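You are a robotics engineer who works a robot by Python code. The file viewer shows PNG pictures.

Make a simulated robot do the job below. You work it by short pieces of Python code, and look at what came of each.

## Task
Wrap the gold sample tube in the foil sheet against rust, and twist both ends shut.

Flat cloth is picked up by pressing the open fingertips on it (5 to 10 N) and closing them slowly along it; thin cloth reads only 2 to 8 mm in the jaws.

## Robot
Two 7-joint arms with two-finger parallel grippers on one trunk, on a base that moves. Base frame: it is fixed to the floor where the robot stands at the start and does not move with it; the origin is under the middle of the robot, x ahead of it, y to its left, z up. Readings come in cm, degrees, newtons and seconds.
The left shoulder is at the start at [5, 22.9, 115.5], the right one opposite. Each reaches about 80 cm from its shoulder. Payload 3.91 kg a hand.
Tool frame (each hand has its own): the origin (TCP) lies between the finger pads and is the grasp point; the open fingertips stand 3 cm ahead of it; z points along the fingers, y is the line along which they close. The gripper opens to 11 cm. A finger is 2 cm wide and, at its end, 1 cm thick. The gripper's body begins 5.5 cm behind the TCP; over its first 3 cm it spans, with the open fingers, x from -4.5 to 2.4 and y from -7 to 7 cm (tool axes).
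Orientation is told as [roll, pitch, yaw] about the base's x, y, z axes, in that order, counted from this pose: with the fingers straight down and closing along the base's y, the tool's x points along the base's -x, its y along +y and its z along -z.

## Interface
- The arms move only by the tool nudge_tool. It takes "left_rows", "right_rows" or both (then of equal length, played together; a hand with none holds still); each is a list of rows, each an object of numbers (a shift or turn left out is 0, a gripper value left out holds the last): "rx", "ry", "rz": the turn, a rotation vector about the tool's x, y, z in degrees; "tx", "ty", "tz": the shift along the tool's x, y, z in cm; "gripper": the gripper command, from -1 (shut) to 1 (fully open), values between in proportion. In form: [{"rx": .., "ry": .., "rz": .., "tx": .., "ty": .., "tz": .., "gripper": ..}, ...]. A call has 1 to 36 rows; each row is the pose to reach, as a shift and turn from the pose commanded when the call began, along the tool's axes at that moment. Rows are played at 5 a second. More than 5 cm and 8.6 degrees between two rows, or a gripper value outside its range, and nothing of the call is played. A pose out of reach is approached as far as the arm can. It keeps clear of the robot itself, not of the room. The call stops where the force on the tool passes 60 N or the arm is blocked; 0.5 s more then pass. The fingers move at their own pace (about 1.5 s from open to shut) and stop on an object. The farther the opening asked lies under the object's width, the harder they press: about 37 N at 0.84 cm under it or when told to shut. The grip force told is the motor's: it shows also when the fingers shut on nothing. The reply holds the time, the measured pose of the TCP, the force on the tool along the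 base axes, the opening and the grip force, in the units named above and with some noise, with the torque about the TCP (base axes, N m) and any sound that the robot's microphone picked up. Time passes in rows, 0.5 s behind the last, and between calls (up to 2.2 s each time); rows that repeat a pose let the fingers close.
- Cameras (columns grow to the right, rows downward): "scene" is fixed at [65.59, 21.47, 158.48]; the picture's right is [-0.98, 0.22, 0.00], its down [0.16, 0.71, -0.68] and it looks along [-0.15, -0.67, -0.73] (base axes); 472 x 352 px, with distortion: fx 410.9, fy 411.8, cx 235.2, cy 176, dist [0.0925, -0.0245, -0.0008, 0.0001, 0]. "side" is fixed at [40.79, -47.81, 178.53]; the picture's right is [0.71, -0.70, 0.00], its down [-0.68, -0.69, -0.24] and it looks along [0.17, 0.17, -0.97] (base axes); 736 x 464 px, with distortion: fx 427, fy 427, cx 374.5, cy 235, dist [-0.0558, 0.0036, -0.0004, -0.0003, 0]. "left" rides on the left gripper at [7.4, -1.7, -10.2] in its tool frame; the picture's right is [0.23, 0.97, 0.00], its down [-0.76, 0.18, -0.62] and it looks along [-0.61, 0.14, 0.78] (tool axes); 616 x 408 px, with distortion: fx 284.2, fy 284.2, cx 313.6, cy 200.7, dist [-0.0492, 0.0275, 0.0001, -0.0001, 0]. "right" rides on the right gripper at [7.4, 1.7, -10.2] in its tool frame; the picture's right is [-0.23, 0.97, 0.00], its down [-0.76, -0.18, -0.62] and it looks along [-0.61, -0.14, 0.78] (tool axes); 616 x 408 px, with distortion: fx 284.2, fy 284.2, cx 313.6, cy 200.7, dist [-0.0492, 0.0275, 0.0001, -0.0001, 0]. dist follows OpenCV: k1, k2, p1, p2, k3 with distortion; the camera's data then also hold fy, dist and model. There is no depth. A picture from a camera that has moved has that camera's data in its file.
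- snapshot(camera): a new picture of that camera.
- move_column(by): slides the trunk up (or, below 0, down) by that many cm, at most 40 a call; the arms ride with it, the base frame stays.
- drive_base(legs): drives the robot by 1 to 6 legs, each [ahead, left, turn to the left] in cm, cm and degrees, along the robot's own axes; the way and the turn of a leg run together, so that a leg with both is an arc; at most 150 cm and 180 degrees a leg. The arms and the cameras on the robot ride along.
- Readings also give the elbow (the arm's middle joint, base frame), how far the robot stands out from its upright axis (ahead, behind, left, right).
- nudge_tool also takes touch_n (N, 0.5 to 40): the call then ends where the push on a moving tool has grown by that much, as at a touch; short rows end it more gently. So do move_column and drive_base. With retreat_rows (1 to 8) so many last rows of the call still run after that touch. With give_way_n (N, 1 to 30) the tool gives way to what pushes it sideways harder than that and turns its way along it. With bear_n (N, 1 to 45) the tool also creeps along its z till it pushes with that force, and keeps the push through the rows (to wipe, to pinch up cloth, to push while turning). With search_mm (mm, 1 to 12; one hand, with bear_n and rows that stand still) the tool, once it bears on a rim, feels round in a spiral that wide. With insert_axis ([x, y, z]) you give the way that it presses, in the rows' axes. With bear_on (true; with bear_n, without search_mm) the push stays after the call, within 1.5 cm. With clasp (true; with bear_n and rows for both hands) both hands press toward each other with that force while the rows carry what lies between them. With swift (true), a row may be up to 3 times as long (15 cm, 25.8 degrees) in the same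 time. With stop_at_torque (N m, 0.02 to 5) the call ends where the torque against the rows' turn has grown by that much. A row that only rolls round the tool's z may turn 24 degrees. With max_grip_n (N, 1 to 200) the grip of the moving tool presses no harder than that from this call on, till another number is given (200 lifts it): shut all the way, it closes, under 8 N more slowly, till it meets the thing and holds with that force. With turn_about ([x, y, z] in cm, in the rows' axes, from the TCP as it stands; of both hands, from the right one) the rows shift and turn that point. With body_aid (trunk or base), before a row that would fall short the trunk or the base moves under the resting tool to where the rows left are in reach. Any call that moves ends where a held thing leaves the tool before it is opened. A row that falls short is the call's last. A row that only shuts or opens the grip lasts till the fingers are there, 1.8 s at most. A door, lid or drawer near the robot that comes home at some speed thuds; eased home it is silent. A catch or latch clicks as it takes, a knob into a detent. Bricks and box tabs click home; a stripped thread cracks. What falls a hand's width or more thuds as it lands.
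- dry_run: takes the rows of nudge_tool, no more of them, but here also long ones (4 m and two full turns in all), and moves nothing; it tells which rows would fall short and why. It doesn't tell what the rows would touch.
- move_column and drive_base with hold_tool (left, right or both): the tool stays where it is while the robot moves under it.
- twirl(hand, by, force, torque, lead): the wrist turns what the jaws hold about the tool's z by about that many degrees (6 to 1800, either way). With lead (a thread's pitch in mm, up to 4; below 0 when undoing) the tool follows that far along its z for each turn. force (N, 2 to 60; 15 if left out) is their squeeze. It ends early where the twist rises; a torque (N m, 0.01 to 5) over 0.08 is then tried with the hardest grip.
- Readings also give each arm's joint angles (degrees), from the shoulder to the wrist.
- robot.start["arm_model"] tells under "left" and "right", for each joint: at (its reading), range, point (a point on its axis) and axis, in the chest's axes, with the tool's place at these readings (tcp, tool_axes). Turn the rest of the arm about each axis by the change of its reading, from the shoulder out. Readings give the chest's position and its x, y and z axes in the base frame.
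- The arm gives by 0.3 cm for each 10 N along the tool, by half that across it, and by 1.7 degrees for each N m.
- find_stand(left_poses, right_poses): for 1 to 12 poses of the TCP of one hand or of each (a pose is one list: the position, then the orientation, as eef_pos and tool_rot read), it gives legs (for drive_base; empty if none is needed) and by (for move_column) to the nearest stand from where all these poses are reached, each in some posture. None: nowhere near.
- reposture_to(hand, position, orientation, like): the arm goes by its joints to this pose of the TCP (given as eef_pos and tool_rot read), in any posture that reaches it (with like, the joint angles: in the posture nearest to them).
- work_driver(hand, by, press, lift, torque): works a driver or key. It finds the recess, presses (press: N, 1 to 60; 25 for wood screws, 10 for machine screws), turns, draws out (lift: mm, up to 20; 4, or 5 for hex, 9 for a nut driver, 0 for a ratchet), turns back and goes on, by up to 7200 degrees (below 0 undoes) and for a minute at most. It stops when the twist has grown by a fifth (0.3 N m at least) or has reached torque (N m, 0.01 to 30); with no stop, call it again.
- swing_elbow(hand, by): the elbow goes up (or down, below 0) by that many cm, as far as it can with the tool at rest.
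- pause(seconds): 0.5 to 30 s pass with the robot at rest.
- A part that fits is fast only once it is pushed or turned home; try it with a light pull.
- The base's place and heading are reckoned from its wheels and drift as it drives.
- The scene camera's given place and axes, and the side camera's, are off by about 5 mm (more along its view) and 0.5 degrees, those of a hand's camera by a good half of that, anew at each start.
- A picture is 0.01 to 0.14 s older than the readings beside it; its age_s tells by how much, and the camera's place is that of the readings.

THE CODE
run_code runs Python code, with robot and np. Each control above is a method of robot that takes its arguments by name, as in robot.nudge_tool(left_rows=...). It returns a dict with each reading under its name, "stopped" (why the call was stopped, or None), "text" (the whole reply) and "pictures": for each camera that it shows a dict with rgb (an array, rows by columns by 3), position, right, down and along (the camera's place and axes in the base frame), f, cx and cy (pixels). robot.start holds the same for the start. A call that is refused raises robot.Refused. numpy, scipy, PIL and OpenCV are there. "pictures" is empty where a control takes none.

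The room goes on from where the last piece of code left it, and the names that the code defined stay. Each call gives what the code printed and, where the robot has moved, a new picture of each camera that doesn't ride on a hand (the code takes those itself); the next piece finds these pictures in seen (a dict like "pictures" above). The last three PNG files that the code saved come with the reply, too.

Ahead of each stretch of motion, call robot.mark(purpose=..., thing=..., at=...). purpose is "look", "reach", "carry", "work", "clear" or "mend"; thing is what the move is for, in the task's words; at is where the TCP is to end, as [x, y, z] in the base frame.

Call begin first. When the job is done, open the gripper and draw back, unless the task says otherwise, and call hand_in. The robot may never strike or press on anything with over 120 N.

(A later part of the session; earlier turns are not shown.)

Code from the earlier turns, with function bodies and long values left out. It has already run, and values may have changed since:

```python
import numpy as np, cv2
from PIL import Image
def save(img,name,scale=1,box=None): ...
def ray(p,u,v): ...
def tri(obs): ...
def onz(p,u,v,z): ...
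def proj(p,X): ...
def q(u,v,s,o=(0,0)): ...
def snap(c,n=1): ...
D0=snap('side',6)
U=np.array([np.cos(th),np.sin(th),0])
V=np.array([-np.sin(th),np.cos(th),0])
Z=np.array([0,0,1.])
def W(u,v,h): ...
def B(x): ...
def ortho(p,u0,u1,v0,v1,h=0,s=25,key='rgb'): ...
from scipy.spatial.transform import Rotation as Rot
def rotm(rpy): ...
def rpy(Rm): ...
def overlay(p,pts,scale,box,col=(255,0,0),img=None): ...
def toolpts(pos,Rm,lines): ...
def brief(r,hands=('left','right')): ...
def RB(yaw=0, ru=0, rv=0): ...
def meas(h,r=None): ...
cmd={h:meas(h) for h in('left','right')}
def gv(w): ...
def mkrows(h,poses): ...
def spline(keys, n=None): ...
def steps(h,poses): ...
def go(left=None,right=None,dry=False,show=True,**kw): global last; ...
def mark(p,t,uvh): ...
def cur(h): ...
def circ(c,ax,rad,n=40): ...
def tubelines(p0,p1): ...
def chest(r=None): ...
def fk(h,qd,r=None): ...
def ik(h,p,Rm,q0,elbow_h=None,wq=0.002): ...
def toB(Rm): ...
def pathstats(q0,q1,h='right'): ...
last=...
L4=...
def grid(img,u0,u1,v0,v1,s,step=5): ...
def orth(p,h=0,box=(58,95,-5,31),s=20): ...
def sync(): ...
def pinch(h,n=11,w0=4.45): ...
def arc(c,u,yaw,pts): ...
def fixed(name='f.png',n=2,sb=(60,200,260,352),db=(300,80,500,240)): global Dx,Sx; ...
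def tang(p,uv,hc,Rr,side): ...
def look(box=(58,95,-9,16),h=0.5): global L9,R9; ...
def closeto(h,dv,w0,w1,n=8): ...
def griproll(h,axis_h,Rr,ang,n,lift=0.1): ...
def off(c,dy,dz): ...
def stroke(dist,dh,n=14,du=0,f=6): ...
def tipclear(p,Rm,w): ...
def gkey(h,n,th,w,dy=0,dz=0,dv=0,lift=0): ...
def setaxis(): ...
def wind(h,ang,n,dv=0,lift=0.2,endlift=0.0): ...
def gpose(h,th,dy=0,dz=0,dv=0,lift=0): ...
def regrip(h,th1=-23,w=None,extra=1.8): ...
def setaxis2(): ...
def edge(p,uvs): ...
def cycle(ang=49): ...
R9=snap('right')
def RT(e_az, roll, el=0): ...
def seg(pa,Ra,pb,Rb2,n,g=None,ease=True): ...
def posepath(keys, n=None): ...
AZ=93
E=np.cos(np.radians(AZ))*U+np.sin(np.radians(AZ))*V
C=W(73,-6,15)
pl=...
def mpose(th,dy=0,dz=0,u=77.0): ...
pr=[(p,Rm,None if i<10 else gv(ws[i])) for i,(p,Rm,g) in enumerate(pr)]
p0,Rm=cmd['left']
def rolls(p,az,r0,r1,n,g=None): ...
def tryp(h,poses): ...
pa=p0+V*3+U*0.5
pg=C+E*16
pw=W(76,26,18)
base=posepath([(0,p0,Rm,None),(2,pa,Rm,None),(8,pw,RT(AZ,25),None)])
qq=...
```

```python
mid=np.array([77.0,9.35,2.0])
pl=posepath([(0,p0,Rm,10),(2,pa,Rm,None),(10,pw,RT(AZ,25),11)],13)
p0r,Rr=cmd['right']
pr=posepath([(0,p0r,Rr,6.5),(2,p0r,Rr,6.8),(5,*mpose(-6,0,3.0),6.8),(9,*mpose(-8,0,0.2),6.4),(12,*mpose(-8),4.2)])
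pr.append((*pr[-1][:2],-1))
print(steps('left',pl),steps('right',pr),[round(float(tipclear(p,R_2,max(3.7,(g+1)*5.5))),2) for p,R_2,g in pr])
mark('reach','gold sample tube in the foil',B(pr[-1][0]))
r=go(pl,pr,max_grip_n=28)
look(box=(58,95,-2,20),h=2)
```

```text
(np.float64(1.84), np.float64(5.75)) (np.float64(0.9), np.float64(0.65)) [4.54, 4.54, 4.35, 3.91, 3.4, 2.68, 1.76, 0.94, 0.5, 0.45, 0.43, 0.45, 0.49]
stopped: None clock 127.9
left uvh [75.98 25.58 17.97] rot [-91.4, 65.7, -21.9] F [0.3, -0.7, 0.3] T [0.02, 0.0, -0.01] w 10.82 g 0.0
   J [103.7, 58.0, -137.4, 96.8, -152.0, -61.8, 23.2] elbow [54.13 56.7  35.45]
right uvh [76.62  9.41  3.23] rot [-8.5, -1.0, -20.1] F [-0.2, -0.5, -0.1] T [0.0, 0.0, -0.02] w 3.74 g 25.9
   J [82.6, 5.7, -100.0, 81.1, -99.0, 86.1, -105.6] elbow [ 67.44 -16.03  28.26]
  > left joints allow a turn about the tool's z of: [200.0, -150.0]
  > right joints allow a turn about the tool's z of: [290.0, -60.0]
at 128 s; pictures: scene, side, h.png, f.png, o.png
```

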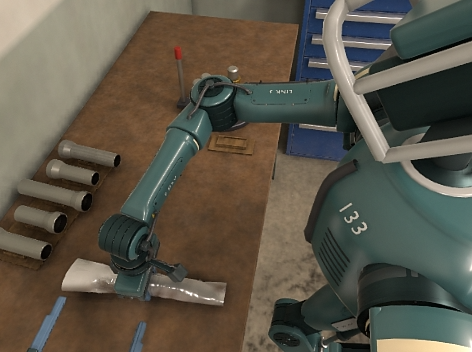

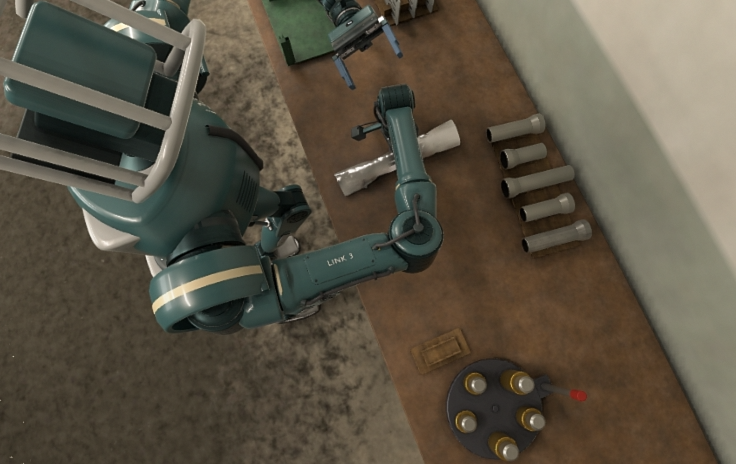

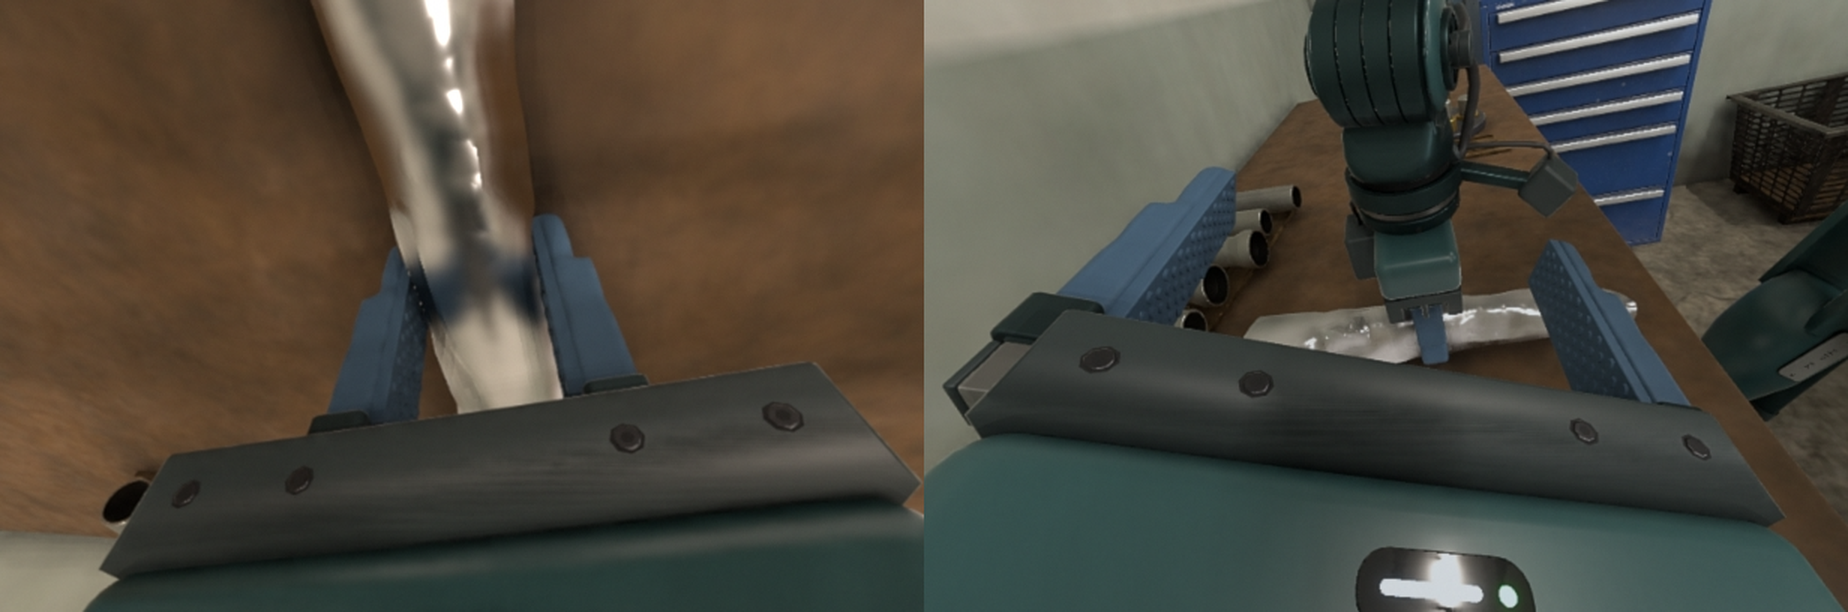

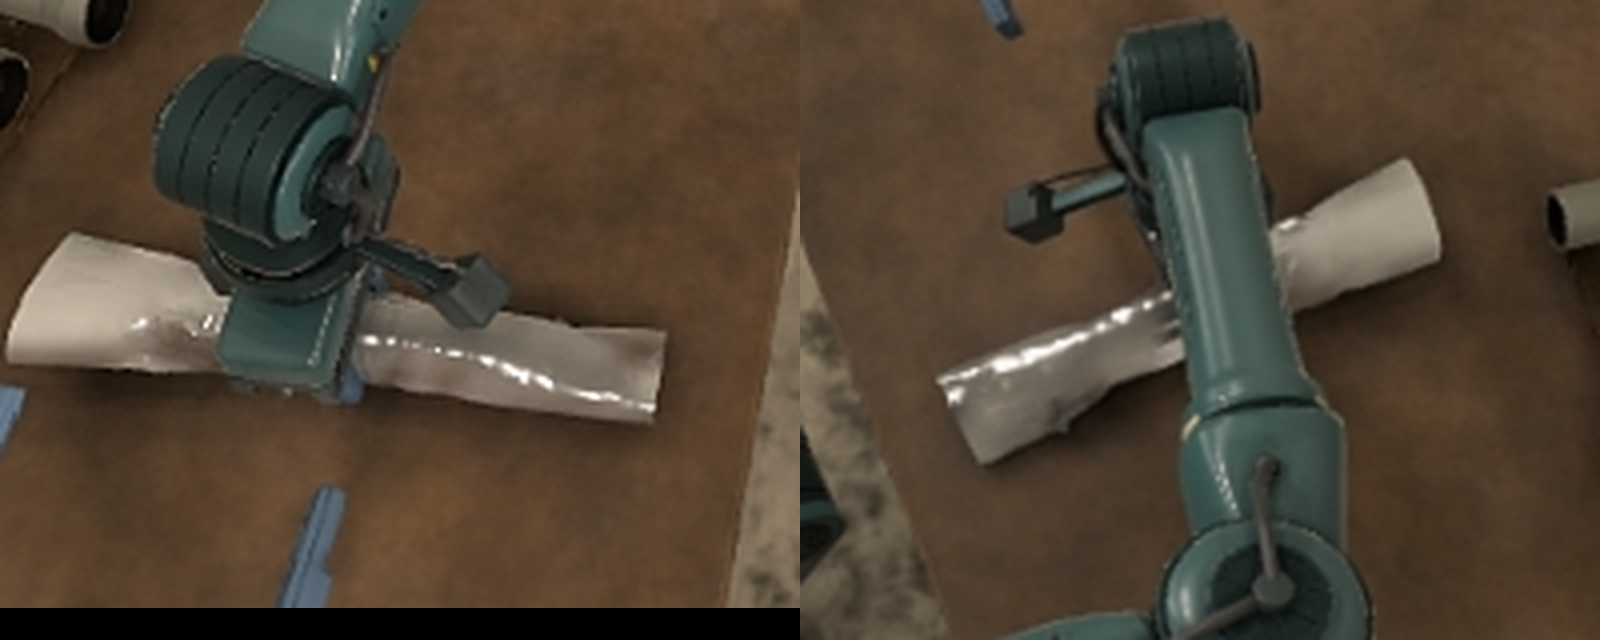

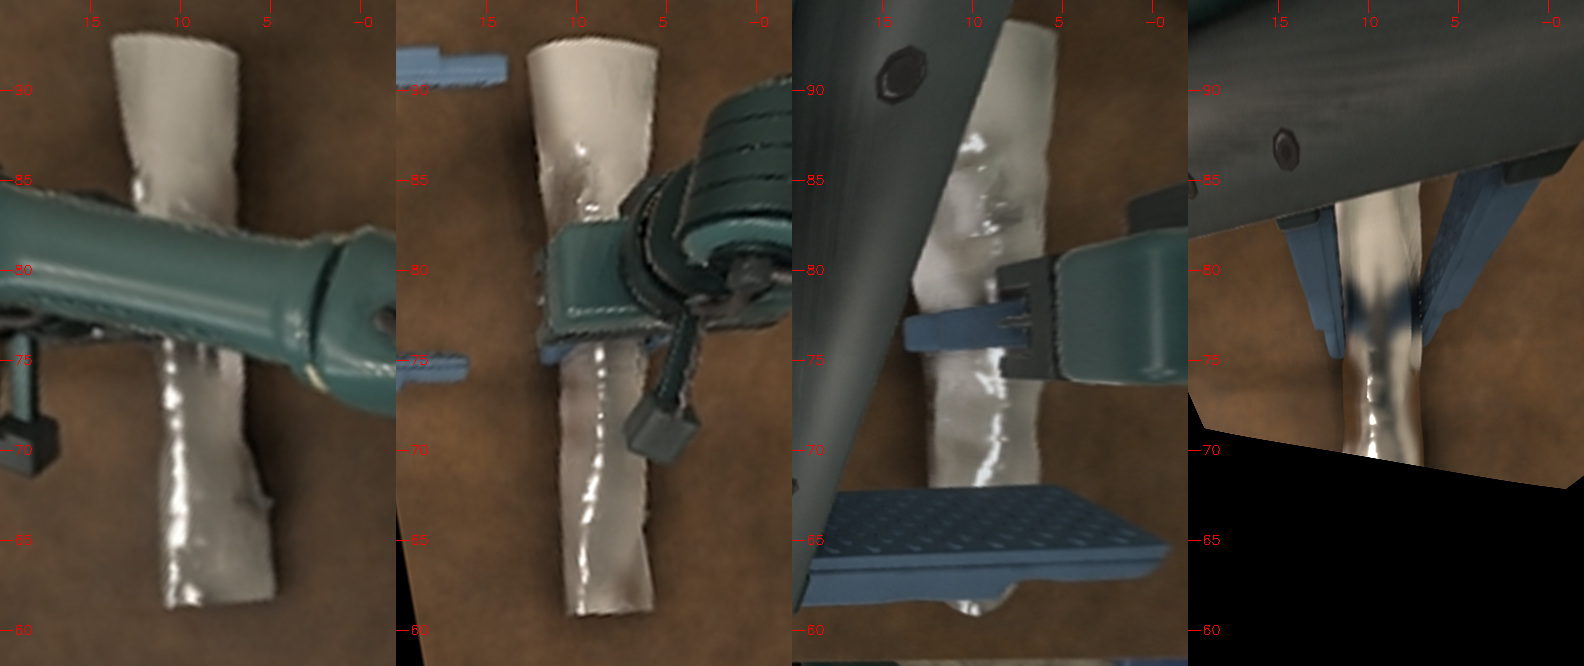

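```python
sync();cr=cur('right');print(np.array(cr))
cB=B(C)
pr=spline([(0,*cr,None),(3,76.5,9.0,6.5,1,-6.5,-1,None),(9,75,2,13.5,-40,-3,0,None),(17,cB[0],cB[1],cB[2]+1.3,AZ-180,0,0,None)])
d=go(right=pr,dry=True)
if 'every row is in reach' in d['text']:
    mark('carry','gold sample tube in the foil',B(pr[-1][0]))
    r=go(right=pr)
    R9=snap('right');L9=snap('left')
    save(R9['rgb'],'r.png',2);save(L9['rgb'],'l.png',2);fixed(sb=(60,110,260,310),db=(320,60,520,260))
```

```text
[76.62  9.41  3.23  2.83 -8.44 -1.42]
{'right': (np.float64(1.96), np.float64(8.68))}
every row is in reach
Traceback (most recent call last):
  File "code62", line 8, in <module>
    r=go(right=pr)
  File "code10", line 53, in go
    r=robot.nudge_tool(**a,**kw);last=r
Refused: row 7 steps farther than a row can; nothing moved
at 128 s; pictures: scene, side
```

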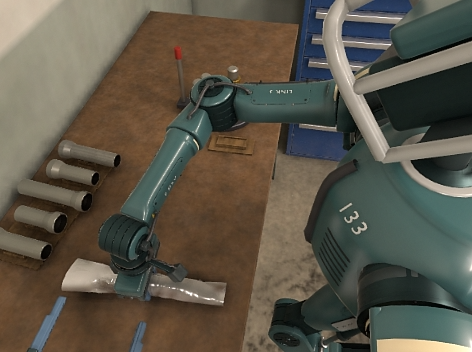

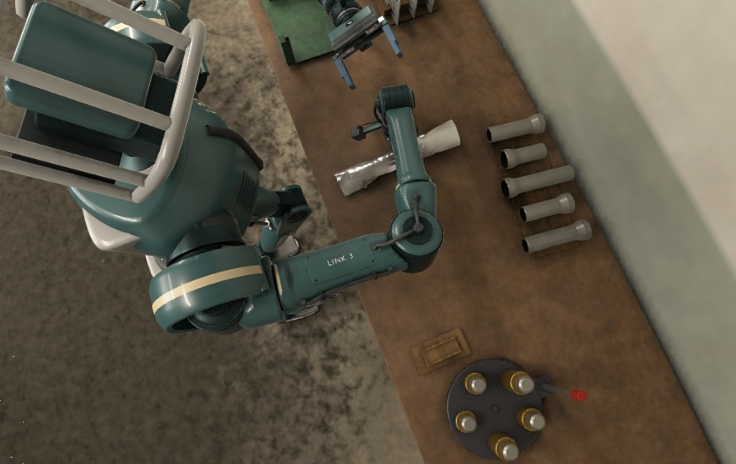

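```python
pr=spline([(0,*cr,None),(3,76.5,9.0,6.5,1,-6.5,-1,None),(10,75,2,13.5,-40,-3,0,None),(19,cB[0],cB[1],cB[2]+1.3,AZ-180,0,0,None)])
print(steps('right',pr))
mark('carry','gold sample tube in the foil',B(pr[-1][0]))
r=go(right=pr)
R9=snap('right');L9=snap('left')
save(R9['rgb'],'r.png',2);save(L9['rgb'],'l.png',2);fixed(sb=(60,110,260,310),db=(320,60,520,260))
```

```text
(np.float64(1.66), np.float64(7.46))
stopped: None clock 132.8
right uvh [73.29 -5.92 16.16] rot [-0.2, 0.3, -109.8] F [-0.6, 0.4, -2.9] T [0.01, 0.03, 0.01] w 3.67 g 23.5
   J [92.0, 41.1, -88.2, 111.6, -87.3, 92.2, -22.3] elbow [ 61.72 -33.86  33.8 ]
  > right joints allow a turn about the tool's z of: [190.0, -150.0]
at 133 s; pictures: scene, side, r.png, l.png, f.png
```

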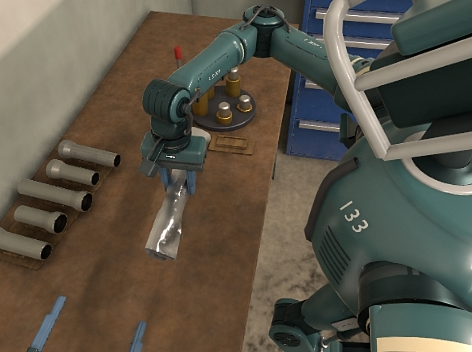

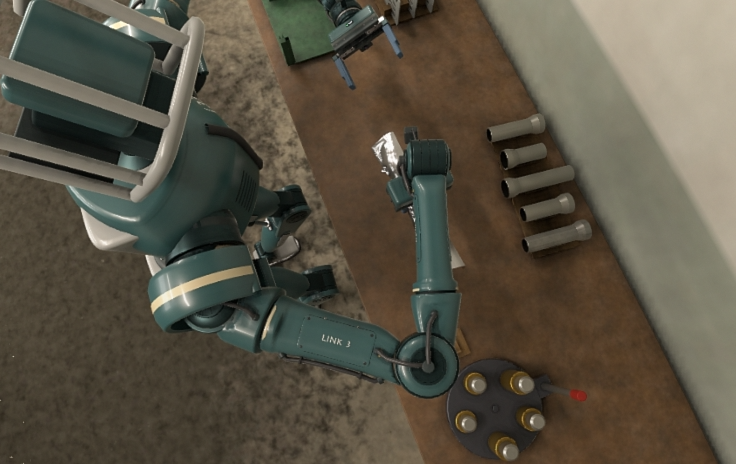

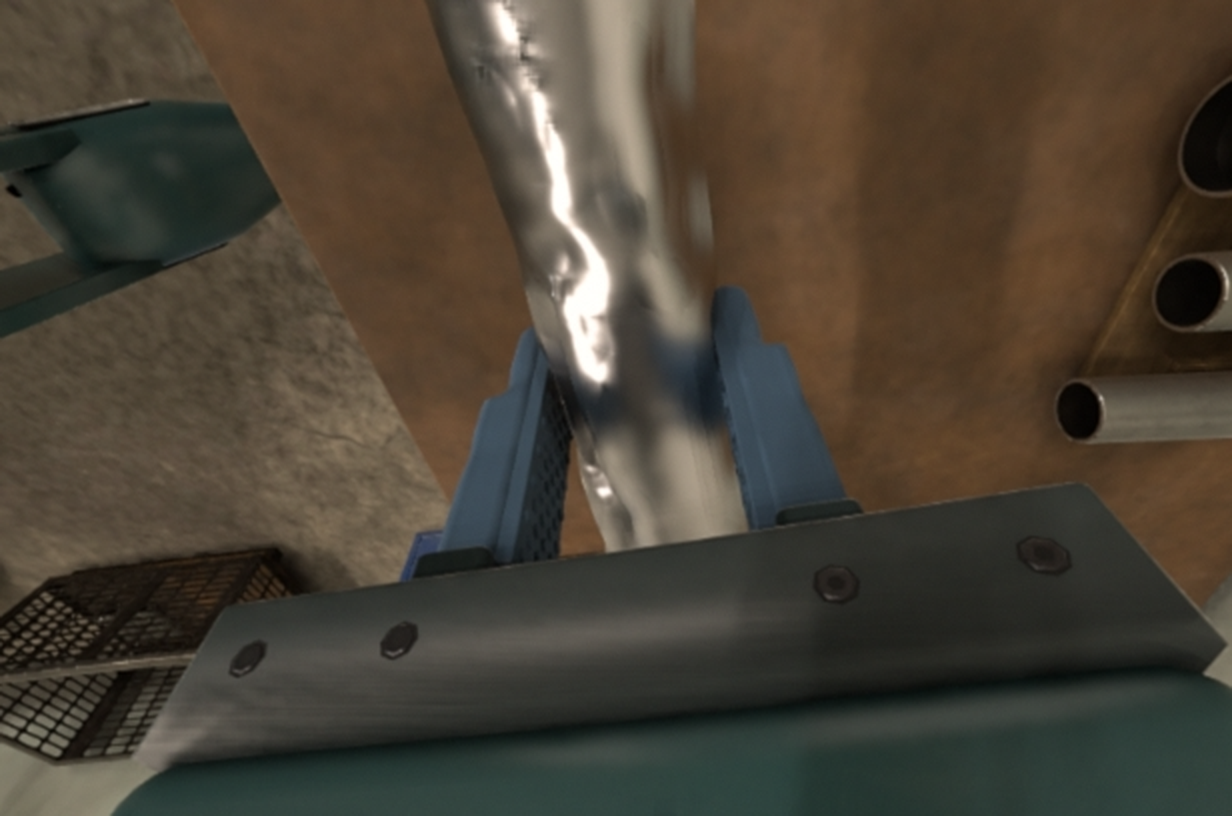

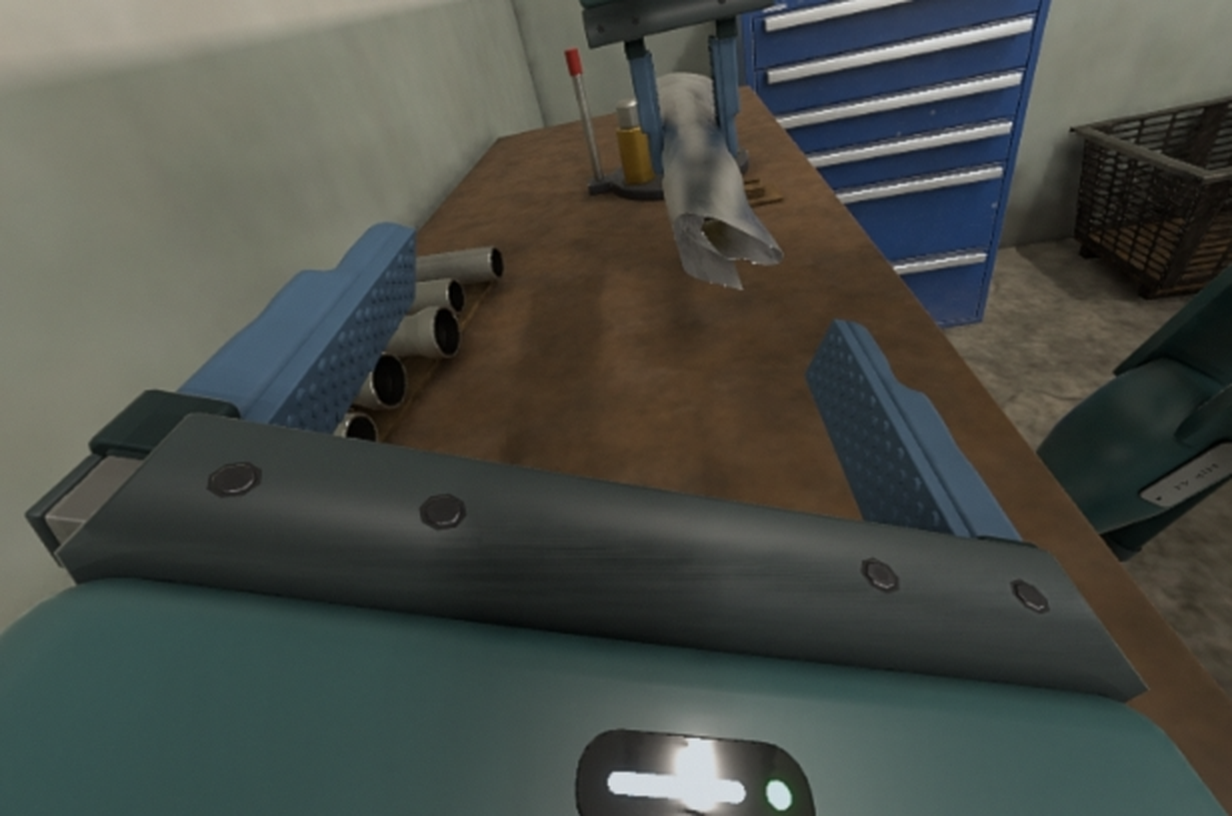

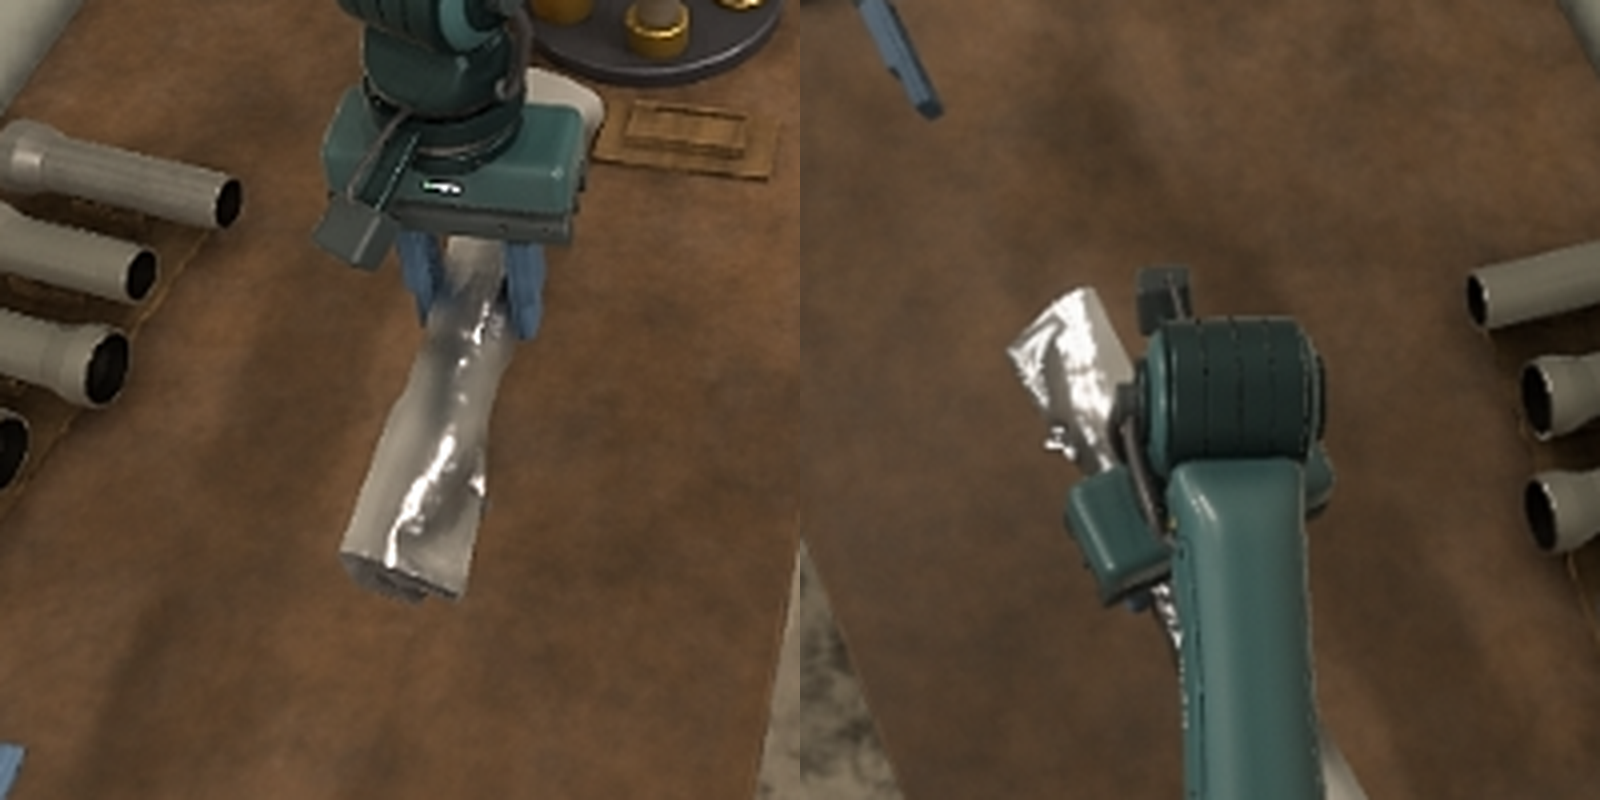

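```python
L9=snap('left',4);Sx=snap('scene',4);Dx=snap('side',4)
def axis_now():
    p,Rm=meas('right');return p+Rm[:,2]*1.3,Rm
c0,Rr=axis_now();ex=Rr[:,0]
def parcel_lines(): 
    c0,Rr=axis_now();ex=Rr[:,0]
    return tubelines(c0+ex*8.45,c0-ex*8.85)+[[c0+ex*15.4,c0-ex*15.8],circ(c0+ex*15.4,ex,2.0),circ(c0-ex*15.8,ex,2.0)]
a=overlay(L9,parcel_lines(),7,(300,20,420,160));b=overlay(Sx,parcel_lines(),7,(130,130,220,270))
a0=overlay(L9,[],7,(300,20,420,160))
Image.fromarray(np.hstack([a0,a,b])).save('a.png')
def tool(x): return (np.array(x)-c0)@Rr
for n,lp,sp in [('right tip',(783,257),(464,598)),('left top',(679,222),(340,552)),('E1 corner',(741,289),(422,602))]:
    x,e=tri([(L9,*q(*lp,2)),(Sx,*q(*sp,4,(60,110)))]);print(n,tool(x),e)
```

```text
right tip [14.24 -2.82  3.04] [0.02, 0.02]
left top [14.46  2.23  0.05] [0.05, 0.05]
E1 corner [13.69 -0.59  4.69] [0.02, 0.02]
at 133 s; pictures: none, as the robot has not moved
```

View /workdir/runs/start0/a.png

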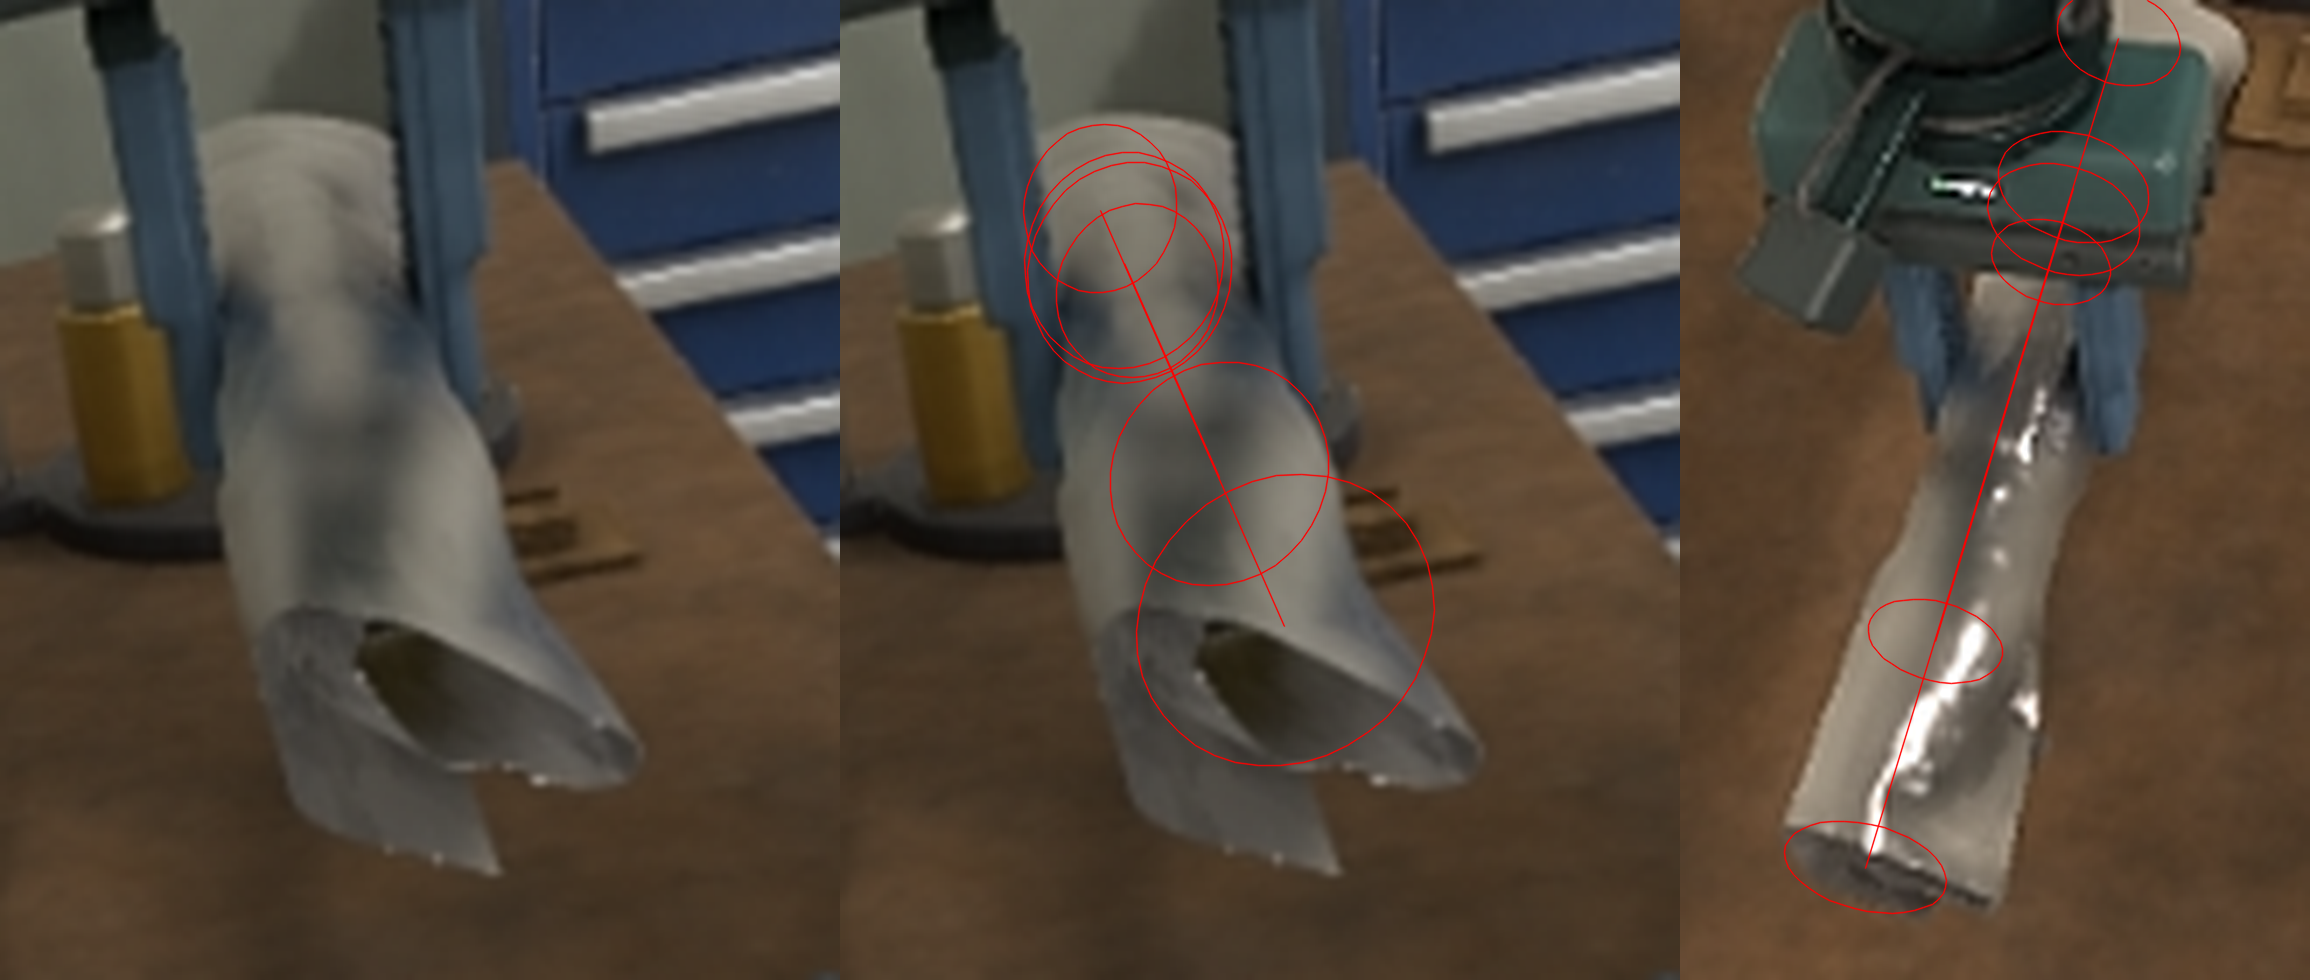

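```python
def onplane(p,uv,x):
    c0,Rr=axis_now();o,d=ray(p,*uv);n=Rr[:,0];t=(x-(o-c0)@n)/(d@n);return ((o+d*t-c0)@Rr)[1:]
for x in (14.3,15.2):
    print(x,[onplane(L9,q(*uv,7,(300,20)),x) for uv in [(260,650),(310,608),(640,760),(450,768),(300,820),(500,873),(360,650)]])
for x in (14.3,15.2):
    print('scene',x,[onplane(Sx,q(uv[0]-1680,uv[1],7,(130,130)),x) for uv in [(1785,825),(1995,905)]])
# fingertips of the right hand as the scene camera sees them, for its offset
p,Rm=meas('right')
for s,uv in[(1,(1935,428)),(-1,(2110,452))]:
    print(proj(Sx,p+Rm@np.array([0.6,s*2.3,2.6])),q(uv[0]-1680,uv[1],7,(130,130)))
print(proj(L9,p+Rm@np.array([0.6,2.3,2.6])),q(205,470,7,(300,20)),proj(L9,p+Rm@np.array([0.6,-2.3,2.6])),q(465,425,7,(300,20)))
```

```text
14.3 [array([2.46, 0.25]), array([ 1.69, -0.2 ]), array([-2.77,  2.98]), array([-0.01,  2.56]), array([2.26, 2.94]), array([-0.6,  4.4]), array([1.07, 0.53])]
15.2 [array([ 2.48, -0.09]), array([ 1.73, -0.53]), array([-2.57,  2.55]), array([0.09, 2.14]), array([2.29, 2.51]), array([-0.48,  3.92]), array([1.14, 0.18])]
scene 14.3 [array([2.36, 0.21]), array([-2.67,  2.9 ])]
scene 15.2 [array([ 1.86, -1.22]), array([-3.04,  1.41])]
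[[165.08 192.69]] (166.0, 190.71428571428572)
[[187.76 194.83]] (191.0, 194.14285714285714)
[[331.18  84.16]] (328.85714285714283, 86.71428571428571) [[364.03  77.43]] (366.0, 80.28571428571428)
at 133 s; pictures: none, as the robot has not moved
```

```python
sync()
c0,Rr=axis_now();ex=Rr[:,0].copy()
def Lrot(roll,e):
    z=-e;x=Z-(Z@z)*z;x/=np.linalg.norm(x)
    return np.stack([x,np.cross(z,x),z],1)@Rot.from_euler('z',roll,degrees=True).as_matrix()
offv=Rr[:,1]*0.3+Rr[:,2]*1.2
p0,Rm=cmd['left']
pl=posepath([(0,p0,Rm,10.9),(10,c0+ex*20.5+offv,Lrot(103,ex),9),(13,c0+ex*17+offv,Lrot(123,ex),8.4),(16,c0+ex*15.2+offv,Lrot(123,ex),8)])
d=go(pl,dry=True)
if 'every row is in reach' in d['text']:
    mark('reach','foil end',B(pl[-1][0]))
    r=go(pl)
    L9=snap('left',2);R9=snap('right')
    save(L9['rgb'],'l.png',2);Image.fromarray(overlay(L9,parcel_lines(),4,(200,0,450,260))).save('l2.png');fixed(sb=(90,150,250,330),db=(320,70,480,250))
```

```text
{'left': (np.float64(1.43), np.float64(7.88))}
every row is in reach
stopped: None clock 136.5
left uvh [72.63  9.26 13.76] rot [-89.7, -33.1, -20.4] F [-0.1, -0.3, 0.9] T [0.0, 0.01, -0.01] w 7.97 g 0.1
   J [80.2, 45.0, -114.1, 105.9, -146.7, -33.7, -88.4] elbow [59.17 51.7  28.26]
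  > left joints allow a turn about the tool's z of: [90.0, -280.0]
at 137 s; pictures: scene, side, l.png, l2.png, f.png
```

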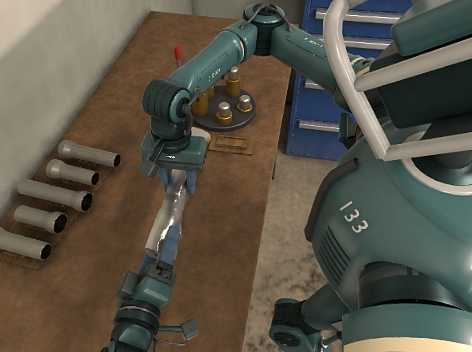

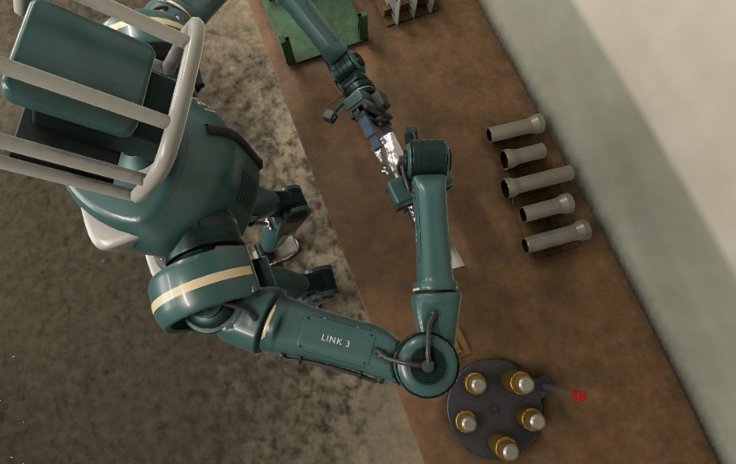

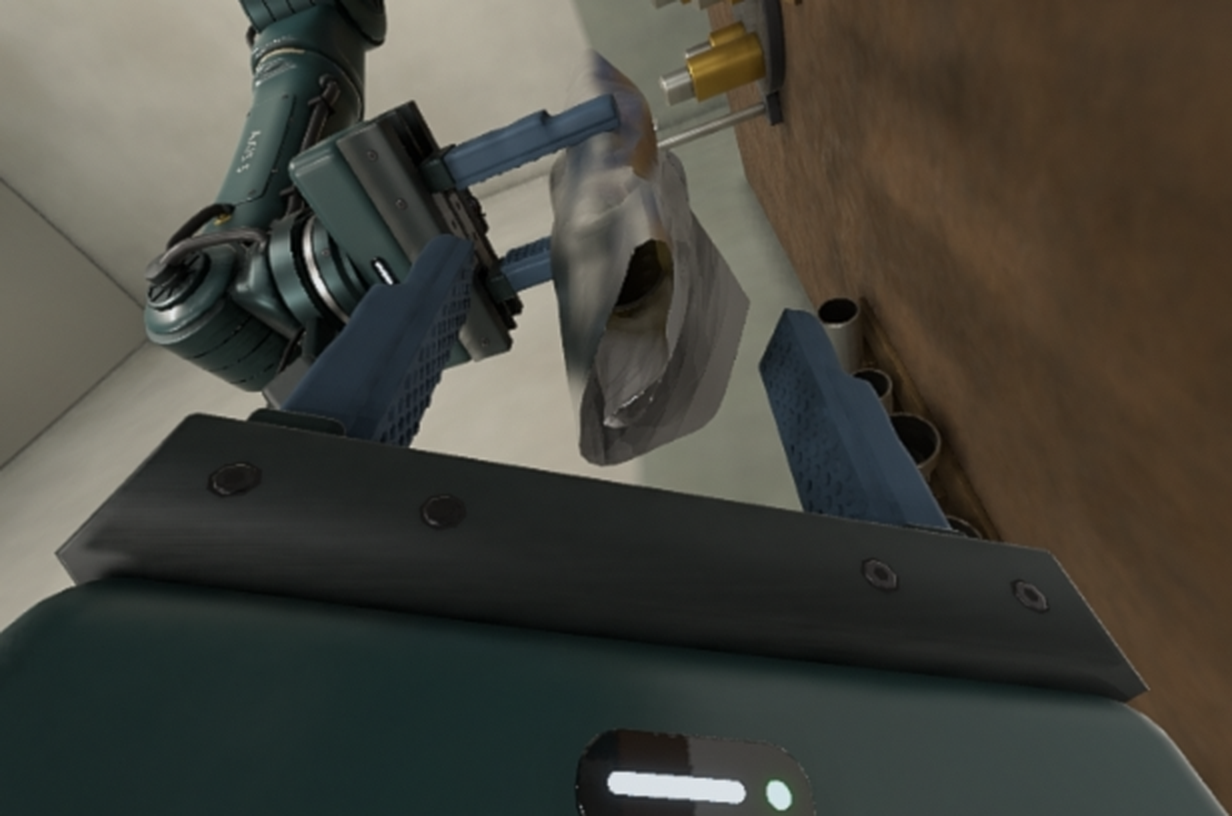

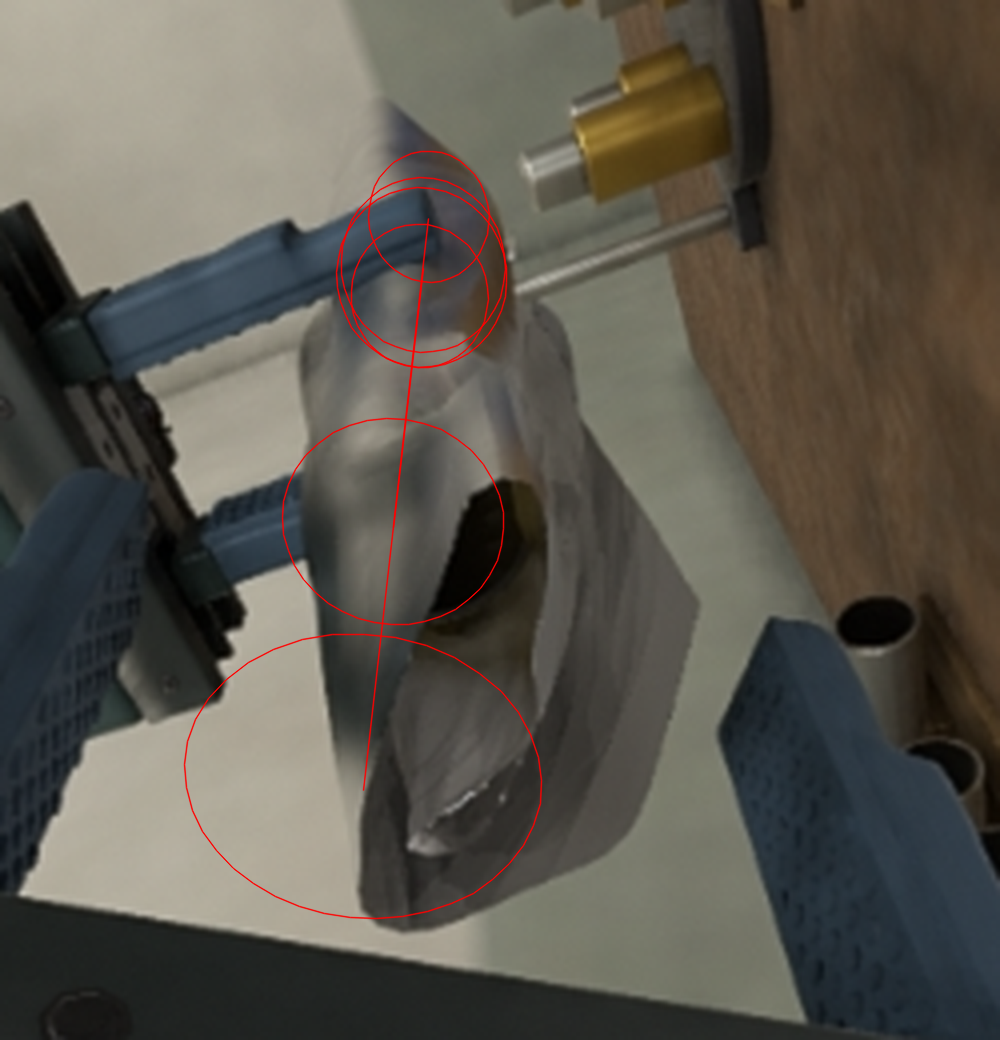

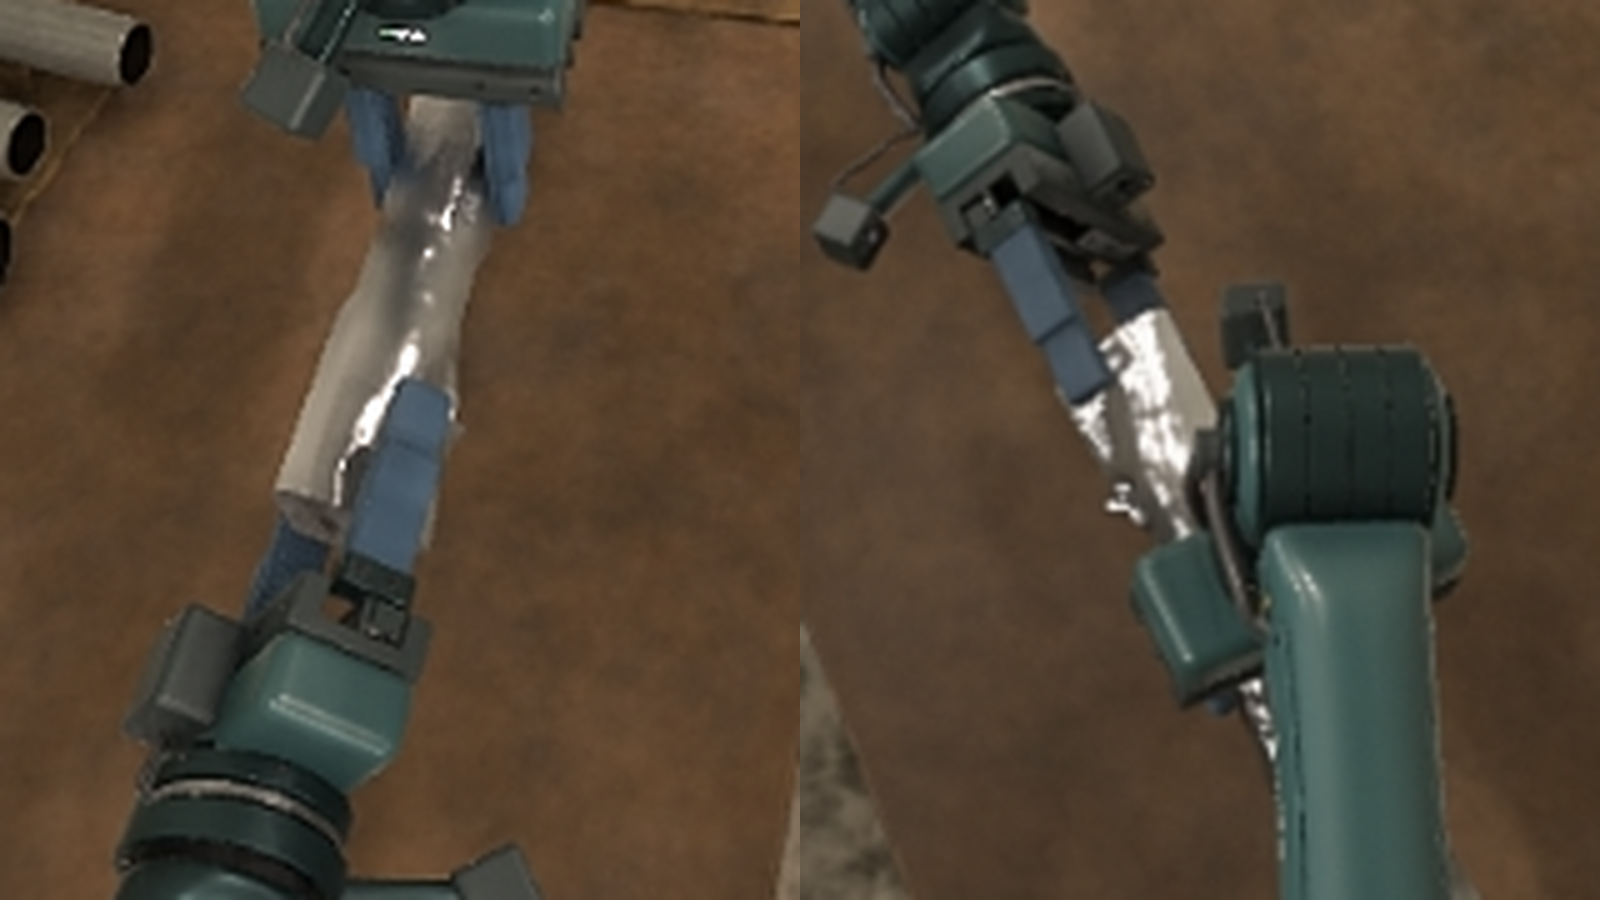

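```python
for x in (14.3,15.2,16):
    print(x,[onplane(L9,q(*uv,2),x) for uv in [(749,301),(591,50),(597,463),(712,420),(610,425)]])
print('prev 14.3: corner[-0.6,4.4] tip[-2.77,2.98] fold[2.1,0] bend[2.26,2.94]; 15.2: corner[-0.48,3.92] tip[-2.57,2.55] fold[2.1,-0.3] bend[2.29,2.51]')
for x in (8,8.45,9):
    print('rim',x,[onplane(L9,q(*uv,4,(200,0)),x) for uv in [(430,632),(490,612),(525,560),(527,510)]])
```

```text
14.3 [array([-0.38,  4.11]), array([-6.03,  2.66]), array([ 3.09, -0.93]), array([2.67, 2.44]), array([ 1.93, -0.1 ])]
15.2 [array([-0.9 ,  4.07]), array([-6.1 ,  2.75]), array([ 2.29, -0.56]), array([1.91, 2.54]), array([1.22, 0.21])]
16 [array([-1.36,  4.05]), array([-6.16,  2.82]), array([ 1.57, -0.23]), array([1.22, 2.63]), array([0.59, 0.48])]
prev 14.3: corner[-0.6,4.4] tip[-2.77,2.98] fold[2.1,0] bend[2.26,2.94]; 15.2: corner[-0.48,3.92] tip[-2.57,2.55] fold[2.1,-0.3] bend[2.29,2.51]
rim 8 [array([ 2.24, -0.23]), array([2.23, 0.88]), array([1.5 , 1.76]), array([0.66, 2.07])]
rim 8.45 [array([ 2.01, -0.13]), array([2.  , 0.96]), array([1.29, 1.81]), array([0.47, 2.11])]
rim 9 [array([ 1.72, -0.01]), array([1.71, 1.05]), array([1.02, 1.87]), array([0.23, 2.16])]
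at 137 s; pictures: none, as the robot has not moved
```

```python
sync()
c0,Rr=axis_now();ex=Rr[:,0].copy();axoff=Rr[:,1]*0.15+Rr[:,2]*0.3
def lstate():
    p,Rm=cmd['left'];c0,Rr=axis_now();return (p-c0)@Rr
def twist(ang,feed,n,center=1.0,g=None):
    p0,Rm=cmd['left'];out=[]
    c0,Rr=axis_now()
    rel=p0-(c0+axoff);lat=rel-(rel@ex)*ex
    for i in range(1,n+1):
        s=i/n
        out.append((p0-lat*center*min(1,s*1.3)-ex*feed*s,Rm@Rot.from_euler('z',ang*s,degrees=True).as_matrix(),g))
    return out
def report(r):
    F=np.array(r['left_ft_force']);T=np.array(r['left_torque']);F2=np.array(r['right_ft_force'])
    print('pull on left',round(float(-F@ex),1),'lat',round(float(np.linalg.norm(F-(F@ex)*ex)),1),'torque',round(float(T@ex),3),'| pull on right',round(float(F2@ex),1),'T',round(float(np.array(r['right_torque'])@ex),3),'| left in parcel frame',lstate(),'w',r['left_gripper_width'])
p0,Rm=cmd['left']
mark('work','foil end',B(p0))
r=go([(p0,Rm,gv(w)) for w in (6.5,5,3.5,2,0.8)]+[(p0,Rm,-1)],max_grip_n=40);report(r)
La=snap('left')
pl=twist(-135,0.5,16)
r=go(pl);report(r);brief(r,['right'])
L9=snap('left',2)
Image.fromarray(np.hstack([La['rgb'][:300,130:490],L9['rgb'][:300,130:490]])).resize((1800,750),Image.LANCZOS).save('l.png');fixed(sb=(120,165,220,285),db=(345,95,435,205))
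```

```text
stopped: None clock 139.3
left uvh [72.64  9.27 13.75] rot [-89.6, -33.0, -20.4] F [-0.7, -1.2, 0.2] T [0.0, -0.02, -0.02] w 0.22 g 32.6
   J [80.3, 45.0, -114.2, 105.9, -146.8, -33.7, -88.2] elbow [59.17 51.7  28.26]
  > left joints allow a turn about the tool's z of: [90.0, -280.0]
pull on left 1.4 lat 0.3 torque -0.019 | pull on right 2.0 T -0.009 | left in parcel frame [15.18  0.16  1.18] w 0.22
stopped: None clock 142.9
left uvh [72.71  8.56 14.64] rot [88.0, 78.0, 157.9] F [-2.3, -4.5, -0.1] T [-0.01, -0.08, -0.01] w 0.22 g 33.1
   J [93.7, 38.9, -129.9, 107.2, -127.0, -39.5, 33.7] elbow [61.98 49.53 32.91]
  > left joints allow a turn about the tool's z of: [230.0, -140.0]
pull on left 5.0 lat 0.6 torque -0.079 | pull on right 4.2 T 0.018 | left in parcel frame [14.49  0.09  0.5 ] w 0.22
stopped: None clock 142.9
right uvh [73.37 -5.73 16.28] rot [-0.2, 0.6, -109.7] F [0.7, 4.2, -1.9] T [0.11, -0.02, -0.01] w 3.67 g 23.5
   J [93.4, 41.1, -89.2, 111.5, -86.1, 91.4, -22.4] elbow [ 61.6  -33.58  34.35]
  > left joints allow a turn about the tool's z of: [230.0, -140.0]
at 143 s; pictures: scene, side, l.png, f.png
```

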